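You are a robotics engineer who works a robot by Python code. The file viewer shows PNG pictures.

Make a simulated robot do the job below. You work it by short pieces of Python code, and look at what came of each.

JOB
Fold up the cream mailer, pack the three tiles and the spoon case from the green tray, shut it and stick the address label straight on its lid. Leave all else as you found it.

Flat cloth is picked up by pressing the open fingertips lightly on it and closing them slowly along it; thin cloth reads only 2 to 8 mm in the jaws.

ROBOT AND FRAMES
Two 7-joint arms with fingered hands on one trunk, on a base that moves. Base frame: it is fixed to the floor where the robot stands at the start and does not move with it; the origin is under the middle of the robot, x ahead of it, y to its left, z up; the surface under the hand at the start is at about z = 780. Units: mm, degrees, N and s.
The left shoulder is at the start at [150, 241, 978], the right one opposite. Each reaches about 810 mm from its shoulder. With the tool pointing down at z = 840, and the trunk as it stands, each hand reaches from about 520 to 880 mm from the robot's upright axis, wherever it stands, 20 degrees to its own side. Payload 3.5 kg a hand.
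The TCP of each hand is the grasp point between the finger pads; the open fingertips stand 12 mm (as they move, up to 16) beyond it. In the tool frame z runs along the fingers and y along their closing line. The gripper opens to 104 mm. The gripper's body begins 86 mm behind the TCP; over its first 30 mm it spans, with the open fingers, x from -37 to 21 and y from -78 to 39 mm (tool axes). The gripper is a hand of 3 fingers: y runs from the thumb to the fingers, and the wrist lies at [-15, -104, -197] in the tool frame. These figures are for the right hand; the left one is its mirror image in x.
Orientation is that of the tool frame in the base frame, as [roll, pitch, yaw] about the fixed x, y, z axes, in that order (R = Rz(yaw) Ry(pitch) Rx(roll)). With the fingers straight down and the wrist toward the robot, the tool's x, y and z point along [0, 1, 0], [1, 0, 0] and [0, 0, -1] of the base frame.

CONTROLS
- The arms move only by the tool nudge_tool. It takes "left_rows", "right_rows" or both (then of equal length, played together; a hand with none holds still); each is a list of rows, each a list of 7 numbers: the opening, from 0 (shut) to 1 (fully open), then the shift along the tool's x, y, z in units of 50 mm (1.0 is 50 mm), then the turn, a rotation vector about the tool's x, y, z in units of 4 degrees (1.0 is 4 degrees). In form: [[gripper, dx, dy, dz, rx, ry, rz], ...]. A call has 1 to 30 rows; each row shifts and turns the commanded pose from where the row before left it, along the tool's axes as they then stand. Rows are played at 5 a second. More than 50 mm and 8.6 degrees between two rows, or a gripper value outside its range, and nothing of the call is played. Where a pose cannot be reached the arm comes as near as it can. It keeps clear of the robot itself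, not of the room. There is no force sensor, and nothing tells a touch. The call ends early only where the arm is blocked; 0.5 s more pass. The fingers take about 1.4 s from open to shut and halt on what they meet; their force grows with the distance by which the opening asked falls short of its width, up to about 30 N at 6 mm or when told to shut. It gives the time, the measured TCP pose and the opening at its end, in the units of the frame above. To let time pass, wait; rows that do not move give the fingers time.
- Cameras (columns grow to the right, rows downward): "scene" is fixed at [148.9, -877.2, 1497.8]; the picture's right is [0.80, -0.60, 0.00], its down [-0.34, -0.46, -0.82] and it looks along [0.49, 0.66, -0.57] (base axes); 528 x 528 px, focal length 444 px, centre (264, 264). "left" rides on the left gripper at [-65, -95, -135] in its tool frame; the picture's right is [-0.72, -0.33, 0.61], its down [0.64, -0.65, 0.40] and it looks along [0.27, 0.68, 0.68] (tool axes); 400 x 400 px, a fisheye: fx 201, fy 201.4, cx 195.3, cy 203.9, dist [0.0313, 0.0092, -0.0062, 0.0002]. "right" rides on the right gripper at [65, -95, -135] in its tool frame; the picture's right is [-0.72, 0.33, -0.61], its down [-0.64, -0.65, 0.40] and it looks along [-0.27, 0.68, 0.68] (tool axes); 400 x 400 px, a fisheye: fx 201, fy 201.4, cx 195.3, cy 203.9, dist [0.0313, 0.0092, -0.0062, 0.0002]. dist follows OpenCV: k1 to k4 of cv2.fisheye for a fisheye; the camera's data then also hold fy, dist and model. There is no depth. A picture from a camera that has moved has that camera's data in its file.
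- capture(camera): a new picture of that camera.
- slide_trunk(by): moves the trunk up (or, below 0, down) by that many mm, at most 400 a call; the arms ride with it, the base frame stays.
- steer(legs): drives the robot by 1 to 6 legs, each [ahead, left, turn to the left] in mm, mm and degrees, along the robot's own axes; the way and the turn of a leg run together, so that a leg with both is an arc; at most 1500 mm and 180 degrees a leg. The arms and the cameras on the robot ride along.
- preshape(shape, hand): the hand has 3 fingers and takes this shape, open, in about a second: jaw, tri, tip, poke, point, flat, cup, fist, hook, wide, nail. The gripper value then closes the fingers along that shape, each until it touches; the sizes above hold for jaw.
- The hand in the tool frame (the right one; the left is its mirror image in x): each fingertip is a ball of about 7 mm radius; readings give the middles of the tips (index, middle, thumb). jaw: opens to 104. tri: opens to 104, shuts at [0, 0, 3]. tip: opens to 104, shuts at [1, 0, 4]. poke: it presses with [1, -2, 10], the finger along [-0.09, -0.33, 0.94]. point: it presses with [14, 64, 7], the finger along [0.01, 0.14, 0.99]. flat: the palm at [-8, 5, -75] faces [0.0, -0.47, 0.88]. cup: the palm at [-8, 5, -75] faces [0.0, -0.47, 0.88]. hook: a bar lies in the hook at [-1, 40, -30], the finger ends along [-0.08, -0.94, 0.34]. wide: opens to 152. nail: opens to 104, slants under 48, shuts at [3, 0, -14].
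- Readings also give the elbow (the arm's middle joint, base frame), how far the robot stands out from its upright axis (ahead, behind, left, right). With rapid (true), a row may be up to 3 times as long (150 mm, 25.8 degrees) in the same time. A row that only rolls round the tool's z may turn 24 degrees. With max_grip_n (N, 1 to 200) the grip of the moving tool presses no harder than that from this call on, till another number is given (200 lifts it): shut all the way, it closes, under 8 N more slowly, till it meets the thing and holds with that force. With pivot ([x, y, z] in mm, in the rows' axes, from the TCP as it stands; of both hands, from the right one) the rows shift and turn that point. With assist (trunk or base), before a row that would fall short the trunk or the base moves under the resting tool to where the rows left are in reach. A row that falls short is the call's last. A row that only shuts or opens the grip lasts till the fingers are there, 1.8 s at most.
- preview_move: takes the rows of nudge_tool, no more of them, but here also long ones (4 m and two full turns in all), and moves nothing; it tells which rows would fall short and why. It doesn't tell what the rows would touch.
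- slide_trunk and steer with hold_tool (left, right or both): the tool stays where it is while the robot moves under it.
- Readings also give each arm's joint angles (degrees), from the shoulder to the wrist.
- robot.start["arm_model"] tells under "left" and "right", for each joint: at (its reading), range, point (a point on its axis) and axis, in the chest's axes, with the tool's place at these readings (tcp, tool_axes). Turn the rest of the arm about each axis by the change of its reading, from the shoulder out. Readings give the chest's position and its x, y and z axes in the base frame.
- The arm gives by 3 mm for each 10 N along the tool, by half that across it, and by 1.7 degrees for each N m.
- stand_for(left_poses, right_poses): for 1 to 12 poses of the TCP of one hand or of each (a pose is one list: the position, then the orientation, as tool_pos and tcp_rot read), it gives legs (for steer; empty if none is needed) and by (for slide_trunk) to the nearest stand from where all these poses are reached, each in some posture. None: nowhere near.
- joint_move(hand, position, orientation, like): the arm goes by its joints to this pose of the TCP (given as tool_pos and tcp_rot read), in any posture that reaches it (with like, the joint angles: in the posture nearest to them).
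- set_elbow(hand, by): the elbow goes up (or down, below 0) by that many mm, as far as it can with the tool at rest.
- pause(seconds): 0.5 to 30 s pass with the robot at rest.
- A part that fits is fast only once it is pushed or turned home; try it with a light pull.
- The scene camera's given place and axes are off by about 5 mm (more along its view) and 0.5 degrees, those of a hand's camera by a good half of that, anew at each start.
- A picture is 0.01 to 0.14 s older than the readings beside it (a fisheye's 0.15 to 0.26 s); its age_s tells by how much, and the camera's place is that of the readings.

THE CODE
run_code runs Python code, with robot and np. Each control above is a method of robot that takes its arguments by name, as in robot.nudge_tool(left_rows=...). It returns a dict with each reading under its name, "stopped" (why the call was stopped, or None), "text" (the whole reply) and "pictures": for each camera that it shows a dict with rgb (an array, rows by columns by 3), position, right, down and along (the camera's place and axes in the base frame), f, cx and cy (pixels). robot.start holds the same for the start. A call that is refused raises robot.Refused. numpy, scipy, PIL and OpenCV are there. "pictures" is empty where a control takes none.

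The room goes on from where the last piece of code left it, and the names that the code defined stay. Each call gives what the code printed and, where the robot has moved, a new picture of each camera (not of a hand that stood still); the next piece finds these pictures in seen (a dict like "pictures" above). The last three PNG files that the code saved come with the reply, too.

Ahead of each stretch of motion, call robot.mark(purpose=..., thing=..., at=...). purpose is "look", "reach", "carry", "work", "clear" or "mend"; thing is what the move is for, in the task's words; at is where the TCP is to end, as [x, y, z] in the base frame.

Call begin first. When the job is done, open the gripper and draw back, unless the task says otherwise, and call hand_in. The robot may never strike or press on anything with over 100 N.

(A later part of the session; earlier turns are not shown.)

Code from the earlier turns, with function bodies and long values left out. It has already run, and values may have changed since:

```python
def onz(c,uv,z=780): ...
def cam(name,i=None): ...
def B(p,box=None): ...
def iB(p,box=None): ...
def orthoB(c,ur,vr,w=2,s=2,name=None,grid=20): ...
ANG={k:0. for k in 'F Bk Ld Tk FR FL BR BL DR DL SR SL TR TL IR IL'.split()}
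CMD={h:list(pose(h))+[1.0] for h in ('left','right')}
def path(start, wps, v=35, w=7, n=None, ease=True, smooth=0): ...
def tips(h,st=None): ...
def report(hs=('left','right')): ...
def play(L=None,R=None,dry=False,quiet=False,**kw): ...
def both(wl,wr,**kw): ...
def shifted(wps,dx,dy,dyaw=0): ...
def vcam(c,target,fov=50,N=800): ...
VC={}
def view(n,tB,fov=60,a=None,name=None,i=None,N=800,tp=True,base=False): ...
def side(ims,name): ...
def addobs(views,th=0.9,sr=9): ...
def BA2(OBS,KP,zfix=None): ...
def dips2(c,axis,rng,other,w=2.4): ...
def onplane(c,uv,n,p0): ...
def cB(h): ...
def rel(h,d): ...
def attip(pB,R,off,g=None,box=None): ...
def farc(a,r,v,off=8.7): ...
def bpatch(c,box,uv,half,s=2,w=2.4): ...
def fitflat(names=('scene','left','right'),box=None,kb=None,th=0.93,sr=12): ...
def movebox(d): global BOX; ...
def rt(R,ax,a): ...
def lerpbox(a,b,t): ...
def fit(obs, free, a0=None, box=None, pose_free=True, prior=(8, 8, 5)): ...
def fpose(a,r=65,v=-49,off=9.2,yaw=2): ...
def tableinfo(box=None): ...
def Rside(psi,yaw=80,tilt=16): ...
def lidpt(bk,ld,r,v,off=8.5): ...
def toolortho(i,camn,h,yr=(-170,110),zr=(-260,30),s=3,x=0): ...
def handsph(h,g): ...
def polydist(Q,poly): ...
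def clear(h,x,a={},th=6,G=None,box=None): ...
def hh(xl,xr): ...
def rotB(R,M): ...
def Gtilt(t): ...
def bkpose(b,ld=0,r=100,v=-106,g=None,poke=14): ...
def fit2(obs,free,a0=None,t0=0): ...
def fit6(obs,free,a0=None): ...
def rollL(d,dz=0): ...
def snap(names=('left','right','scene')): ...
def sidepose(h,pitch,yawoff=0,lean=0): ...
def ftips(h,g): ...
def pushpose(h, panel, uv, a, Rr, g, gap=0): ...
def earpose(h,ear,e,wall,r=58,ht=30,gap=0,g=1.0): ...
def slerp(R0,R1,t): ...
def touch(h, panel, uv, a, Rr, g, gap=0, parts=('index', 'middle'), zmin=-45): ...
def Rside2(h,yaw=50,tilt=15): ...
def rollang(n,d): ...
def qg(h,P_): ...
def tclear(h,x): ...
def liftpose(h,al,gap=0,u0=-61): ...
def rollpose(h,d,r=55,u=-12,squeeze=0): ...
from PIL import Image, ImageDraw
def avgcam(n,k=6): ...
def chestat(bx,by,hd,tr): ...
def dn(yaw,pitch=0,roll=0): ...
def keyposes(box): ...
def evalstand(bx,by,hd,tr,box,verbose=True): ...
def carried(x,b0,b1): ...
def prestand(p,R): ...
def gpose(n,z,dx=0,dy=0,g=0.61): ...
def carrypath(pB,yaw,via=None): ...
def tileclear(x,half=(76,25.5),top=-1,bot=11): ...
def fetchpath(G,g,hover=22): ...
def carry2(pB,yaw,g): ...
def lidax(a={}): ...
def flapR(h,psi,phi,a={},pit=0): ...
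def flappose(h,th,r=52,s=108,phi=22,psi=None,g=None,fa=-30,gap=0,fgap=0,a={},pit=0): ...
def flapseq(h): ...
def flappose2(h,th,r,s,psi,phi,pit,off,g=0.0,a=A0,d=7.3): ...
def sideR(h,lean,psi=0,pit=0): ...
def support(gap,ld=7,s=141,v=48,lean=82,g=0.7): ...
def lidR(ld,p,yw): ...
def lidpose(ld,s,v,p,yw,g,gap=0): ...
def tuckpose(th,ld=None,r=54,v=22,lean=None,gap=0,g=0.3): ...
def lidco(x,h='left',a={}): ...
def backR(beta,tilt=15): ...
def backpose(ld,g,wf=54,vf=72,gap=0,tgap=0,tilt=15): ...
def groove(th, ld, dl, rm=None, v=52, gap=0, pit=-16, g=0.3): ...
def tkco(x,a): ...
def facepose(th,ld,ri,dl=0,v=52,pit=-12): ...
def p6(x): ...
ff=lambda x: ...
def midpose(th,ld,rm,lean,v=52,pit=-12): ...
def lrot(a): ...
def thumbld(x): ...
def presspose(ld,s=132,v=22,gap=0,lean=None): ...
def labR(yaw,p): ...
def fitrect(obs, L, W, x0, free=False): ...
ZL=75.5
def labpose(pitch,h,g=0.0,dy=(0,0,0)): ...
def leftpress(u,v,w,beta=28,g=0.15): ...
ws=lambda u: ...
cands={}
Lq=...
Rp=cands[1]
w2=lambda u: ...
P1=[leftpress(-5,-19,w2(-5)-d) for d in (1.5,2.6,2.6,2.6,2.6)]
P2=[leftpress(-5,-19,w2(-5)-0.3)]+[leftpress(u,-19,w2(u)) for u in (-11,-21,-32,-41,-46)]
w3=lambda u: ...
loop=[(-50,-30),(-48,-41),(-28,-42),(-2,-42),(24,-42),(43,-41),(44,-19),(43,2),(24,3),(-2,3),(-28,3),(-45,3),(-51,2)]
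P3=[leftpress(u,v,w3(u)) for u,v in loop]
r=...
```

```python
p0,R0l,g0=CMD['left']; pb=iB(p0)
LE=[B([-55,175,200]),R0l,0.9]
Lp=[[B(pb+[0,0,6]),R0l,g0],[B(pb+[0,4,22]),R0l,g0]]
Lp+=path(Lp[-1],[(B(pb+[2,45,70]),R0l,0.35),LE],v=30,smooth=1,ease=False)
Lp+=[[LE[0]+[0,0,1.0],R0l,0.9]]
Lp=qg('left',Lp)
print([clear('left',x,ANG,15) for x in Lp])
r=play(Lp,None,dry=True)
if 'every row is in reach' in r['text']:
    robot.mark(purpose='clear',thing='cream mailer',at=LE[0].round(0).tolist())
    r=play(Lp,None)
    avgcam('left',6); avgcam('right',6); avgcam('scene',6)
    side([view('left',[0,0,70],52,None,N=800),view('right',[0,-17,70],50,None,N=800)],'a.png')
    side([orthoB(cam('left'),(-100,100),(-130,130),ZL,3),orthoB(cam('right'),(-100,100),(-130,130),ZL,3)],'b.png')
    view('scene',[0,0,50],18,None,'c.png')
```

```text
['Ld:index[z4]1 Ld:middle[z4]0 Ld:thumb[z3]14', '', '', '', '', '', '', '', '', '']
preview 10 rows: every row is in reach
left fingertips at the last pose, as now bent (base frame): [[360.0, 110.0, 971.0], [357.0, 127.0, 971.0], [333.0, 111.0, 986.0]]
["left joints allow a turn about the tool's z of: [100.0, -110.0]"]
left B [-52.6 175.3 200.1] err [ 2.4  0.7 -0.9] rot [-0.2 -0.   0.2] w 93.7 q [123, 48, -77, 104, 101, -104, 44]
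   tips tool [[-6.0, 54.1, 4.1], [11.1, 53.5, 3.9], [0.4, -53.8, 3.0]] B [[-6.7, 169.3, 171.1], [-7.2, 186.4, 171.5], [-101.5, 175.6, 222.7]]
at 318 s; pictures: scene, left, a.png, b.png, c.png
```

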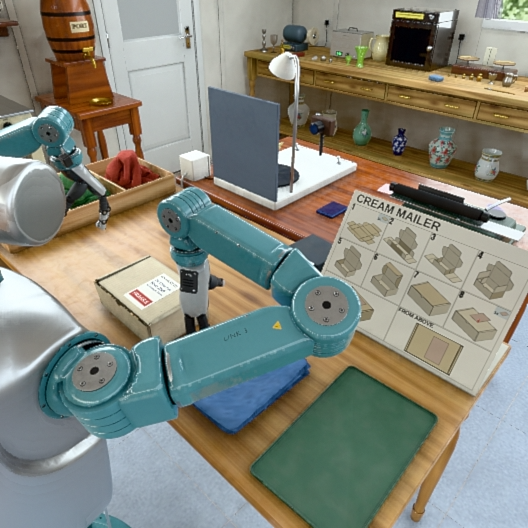

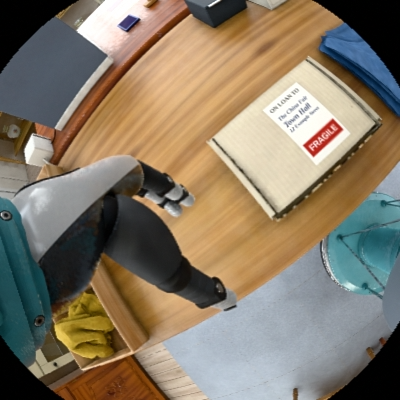

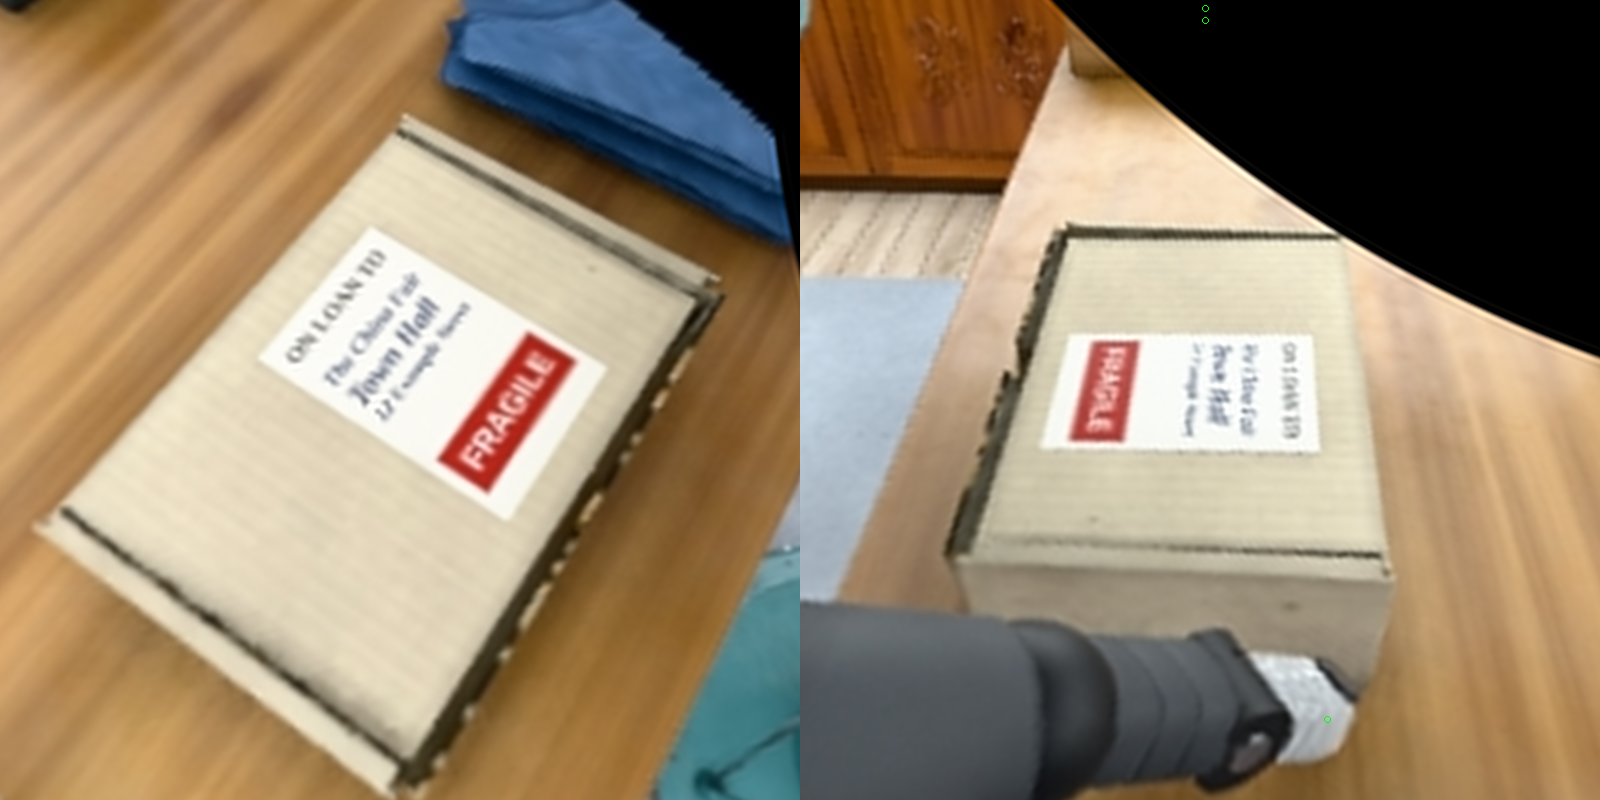

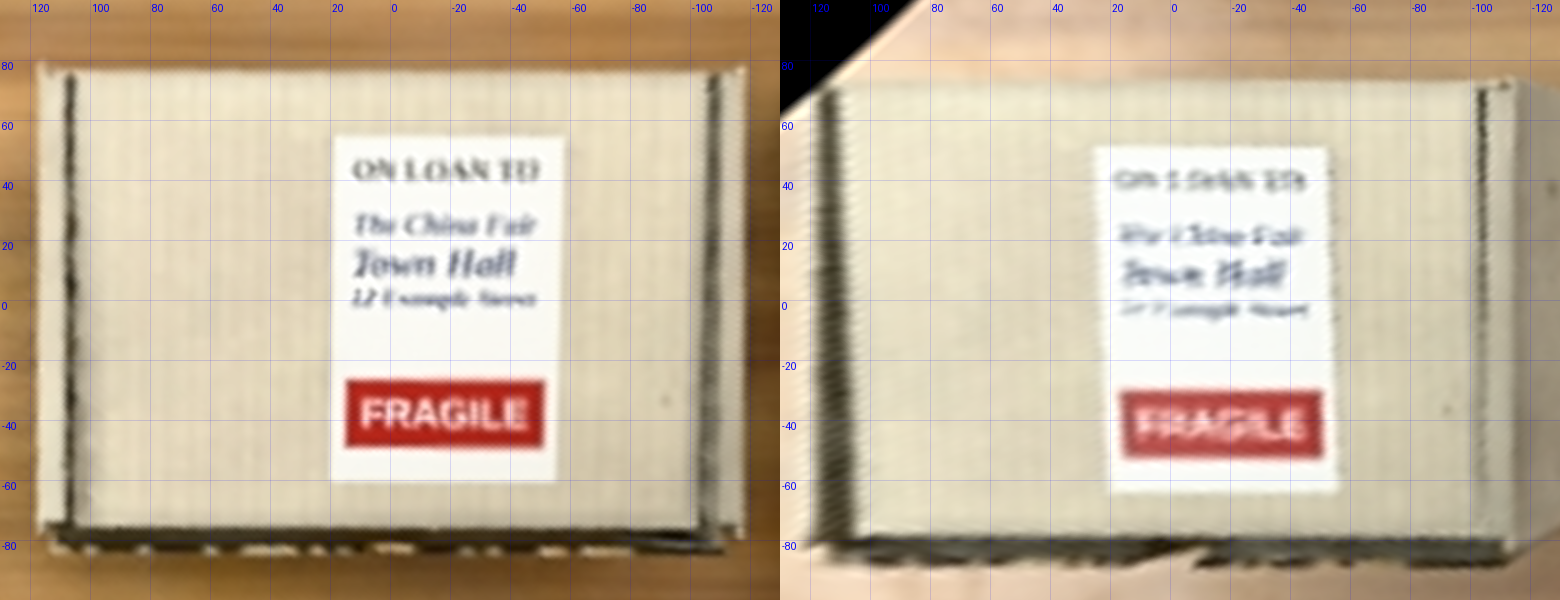

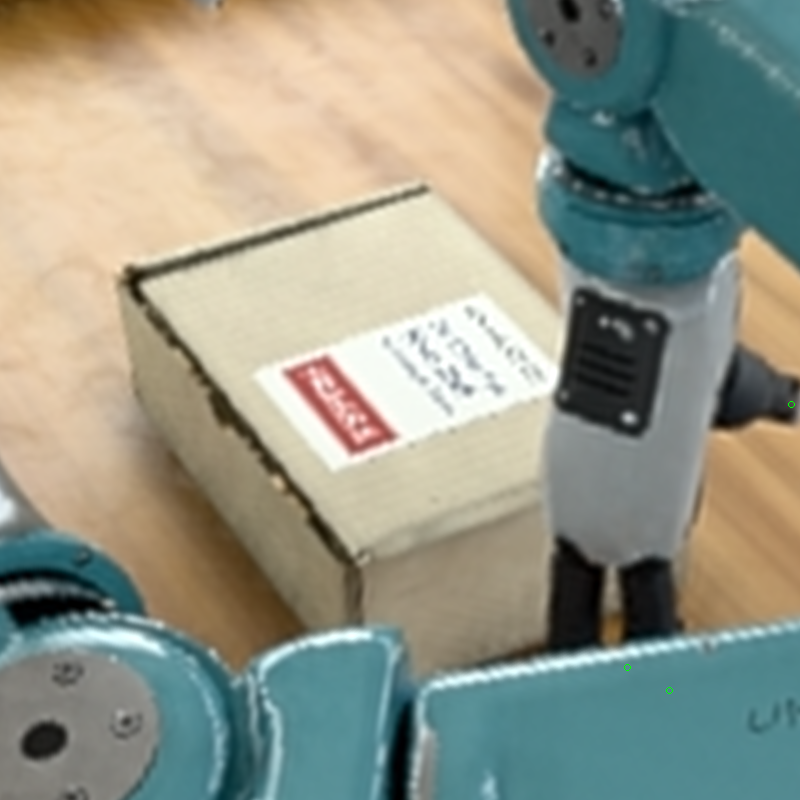

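```python
vl=VC['left']
def onlid(c,px):
    w=ZL
    for _ in range(4):
        q=iB(onz(c,px,B([0,0,w])[2])); w=76.5-(73-q[0])*0.035
    return q
lab=np.array([onlid(vl,p) for p in ((258,358),(373,226),(607,369),(507,522))])
lid=np.array([onlid(vl,p) for p in ((68,505),(397,137),(695,298),(414,758))])
print(lab.round(1),lid.round(1))
yaw=lambda Q: np.degrees(np.mean([np.arctan2(*(Q[0]-Q[3])[[1,0]]),np.arctan2(*(Q[1]-Q[2])[[1,0]]),np.arctan2(*(Q[0]-Q[1])[[1,0]])-np.pi/2,np.arctan2(*(Q[3]-Q[2])[[1,0]])-np.pi/2]))
print('label yaw',yaw(lab),'lid yaw',yaw(lid),'offset',(lab.mean(0)-lid.mean(0)).round(1))
a=robot.start['pictures']['scene']['rgb']; b=seen['scene']['rgb']
Image.fromarray(np.hstack([a,b])).resize((1584,792),Image.BICUBIC).save('a.png')
```

```text
[[ 54.4  18.6  75.8]
 [ 53.4 -58.4  75.8]
 [-60.7 -56.4  71.8]
 [-60.3  19.2  71.8]] [[  73.5  104.3   76.5]
 [  72.1 -103.9   76.5]
 [ -75.1 -106.1   71.3]
 [ -76.1  103.4   71.3]]
label yaw -0.6065419488068454 lid yaw 0.2670055419380399 offset [ -1.9 -18.7  -0.1]
at 318 s; pictures: a.png
```

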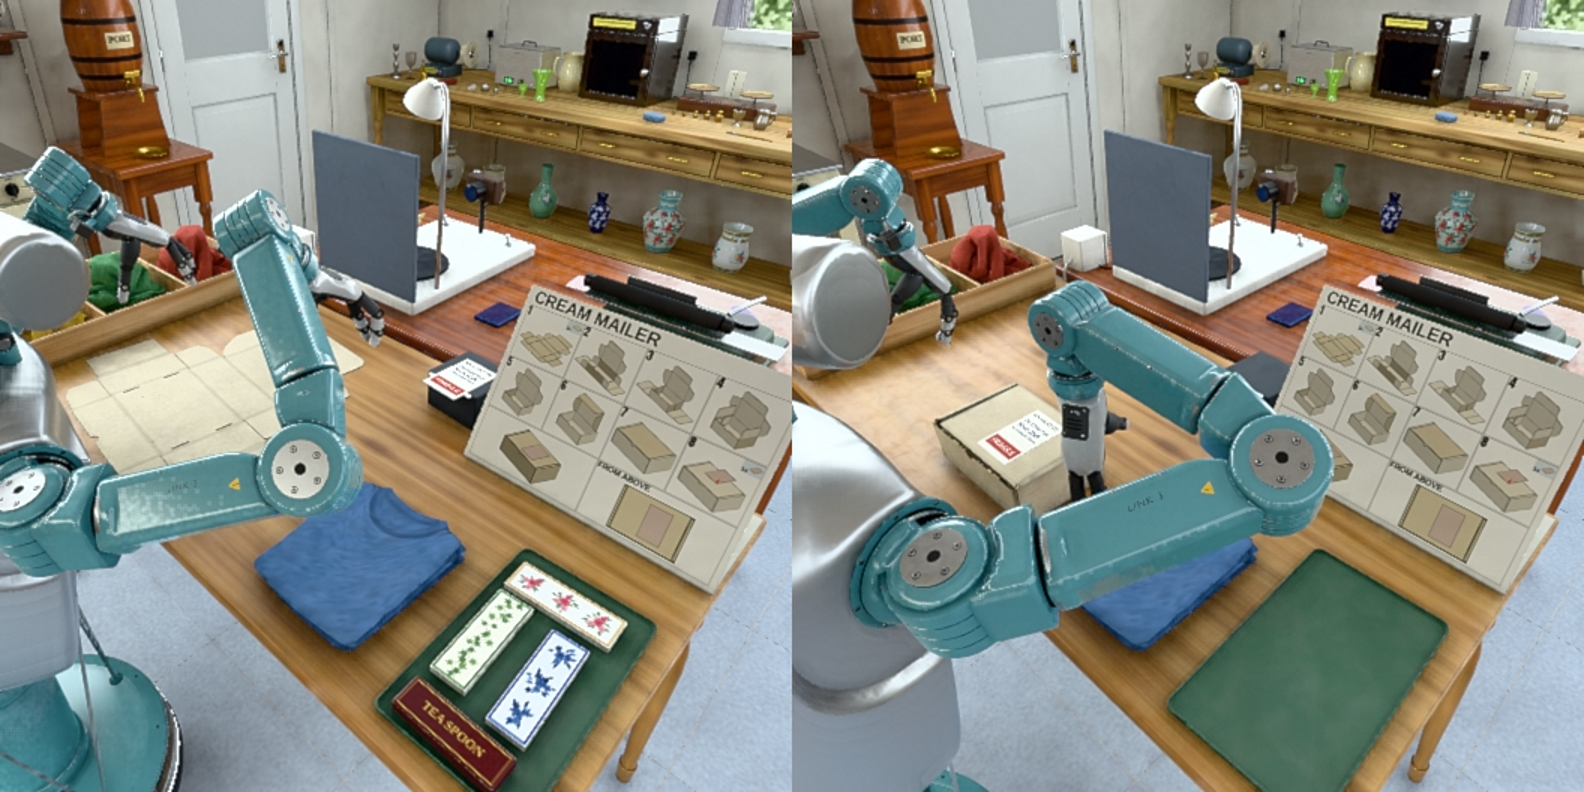

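Request:
hand_in()

```text
Handed in.
```

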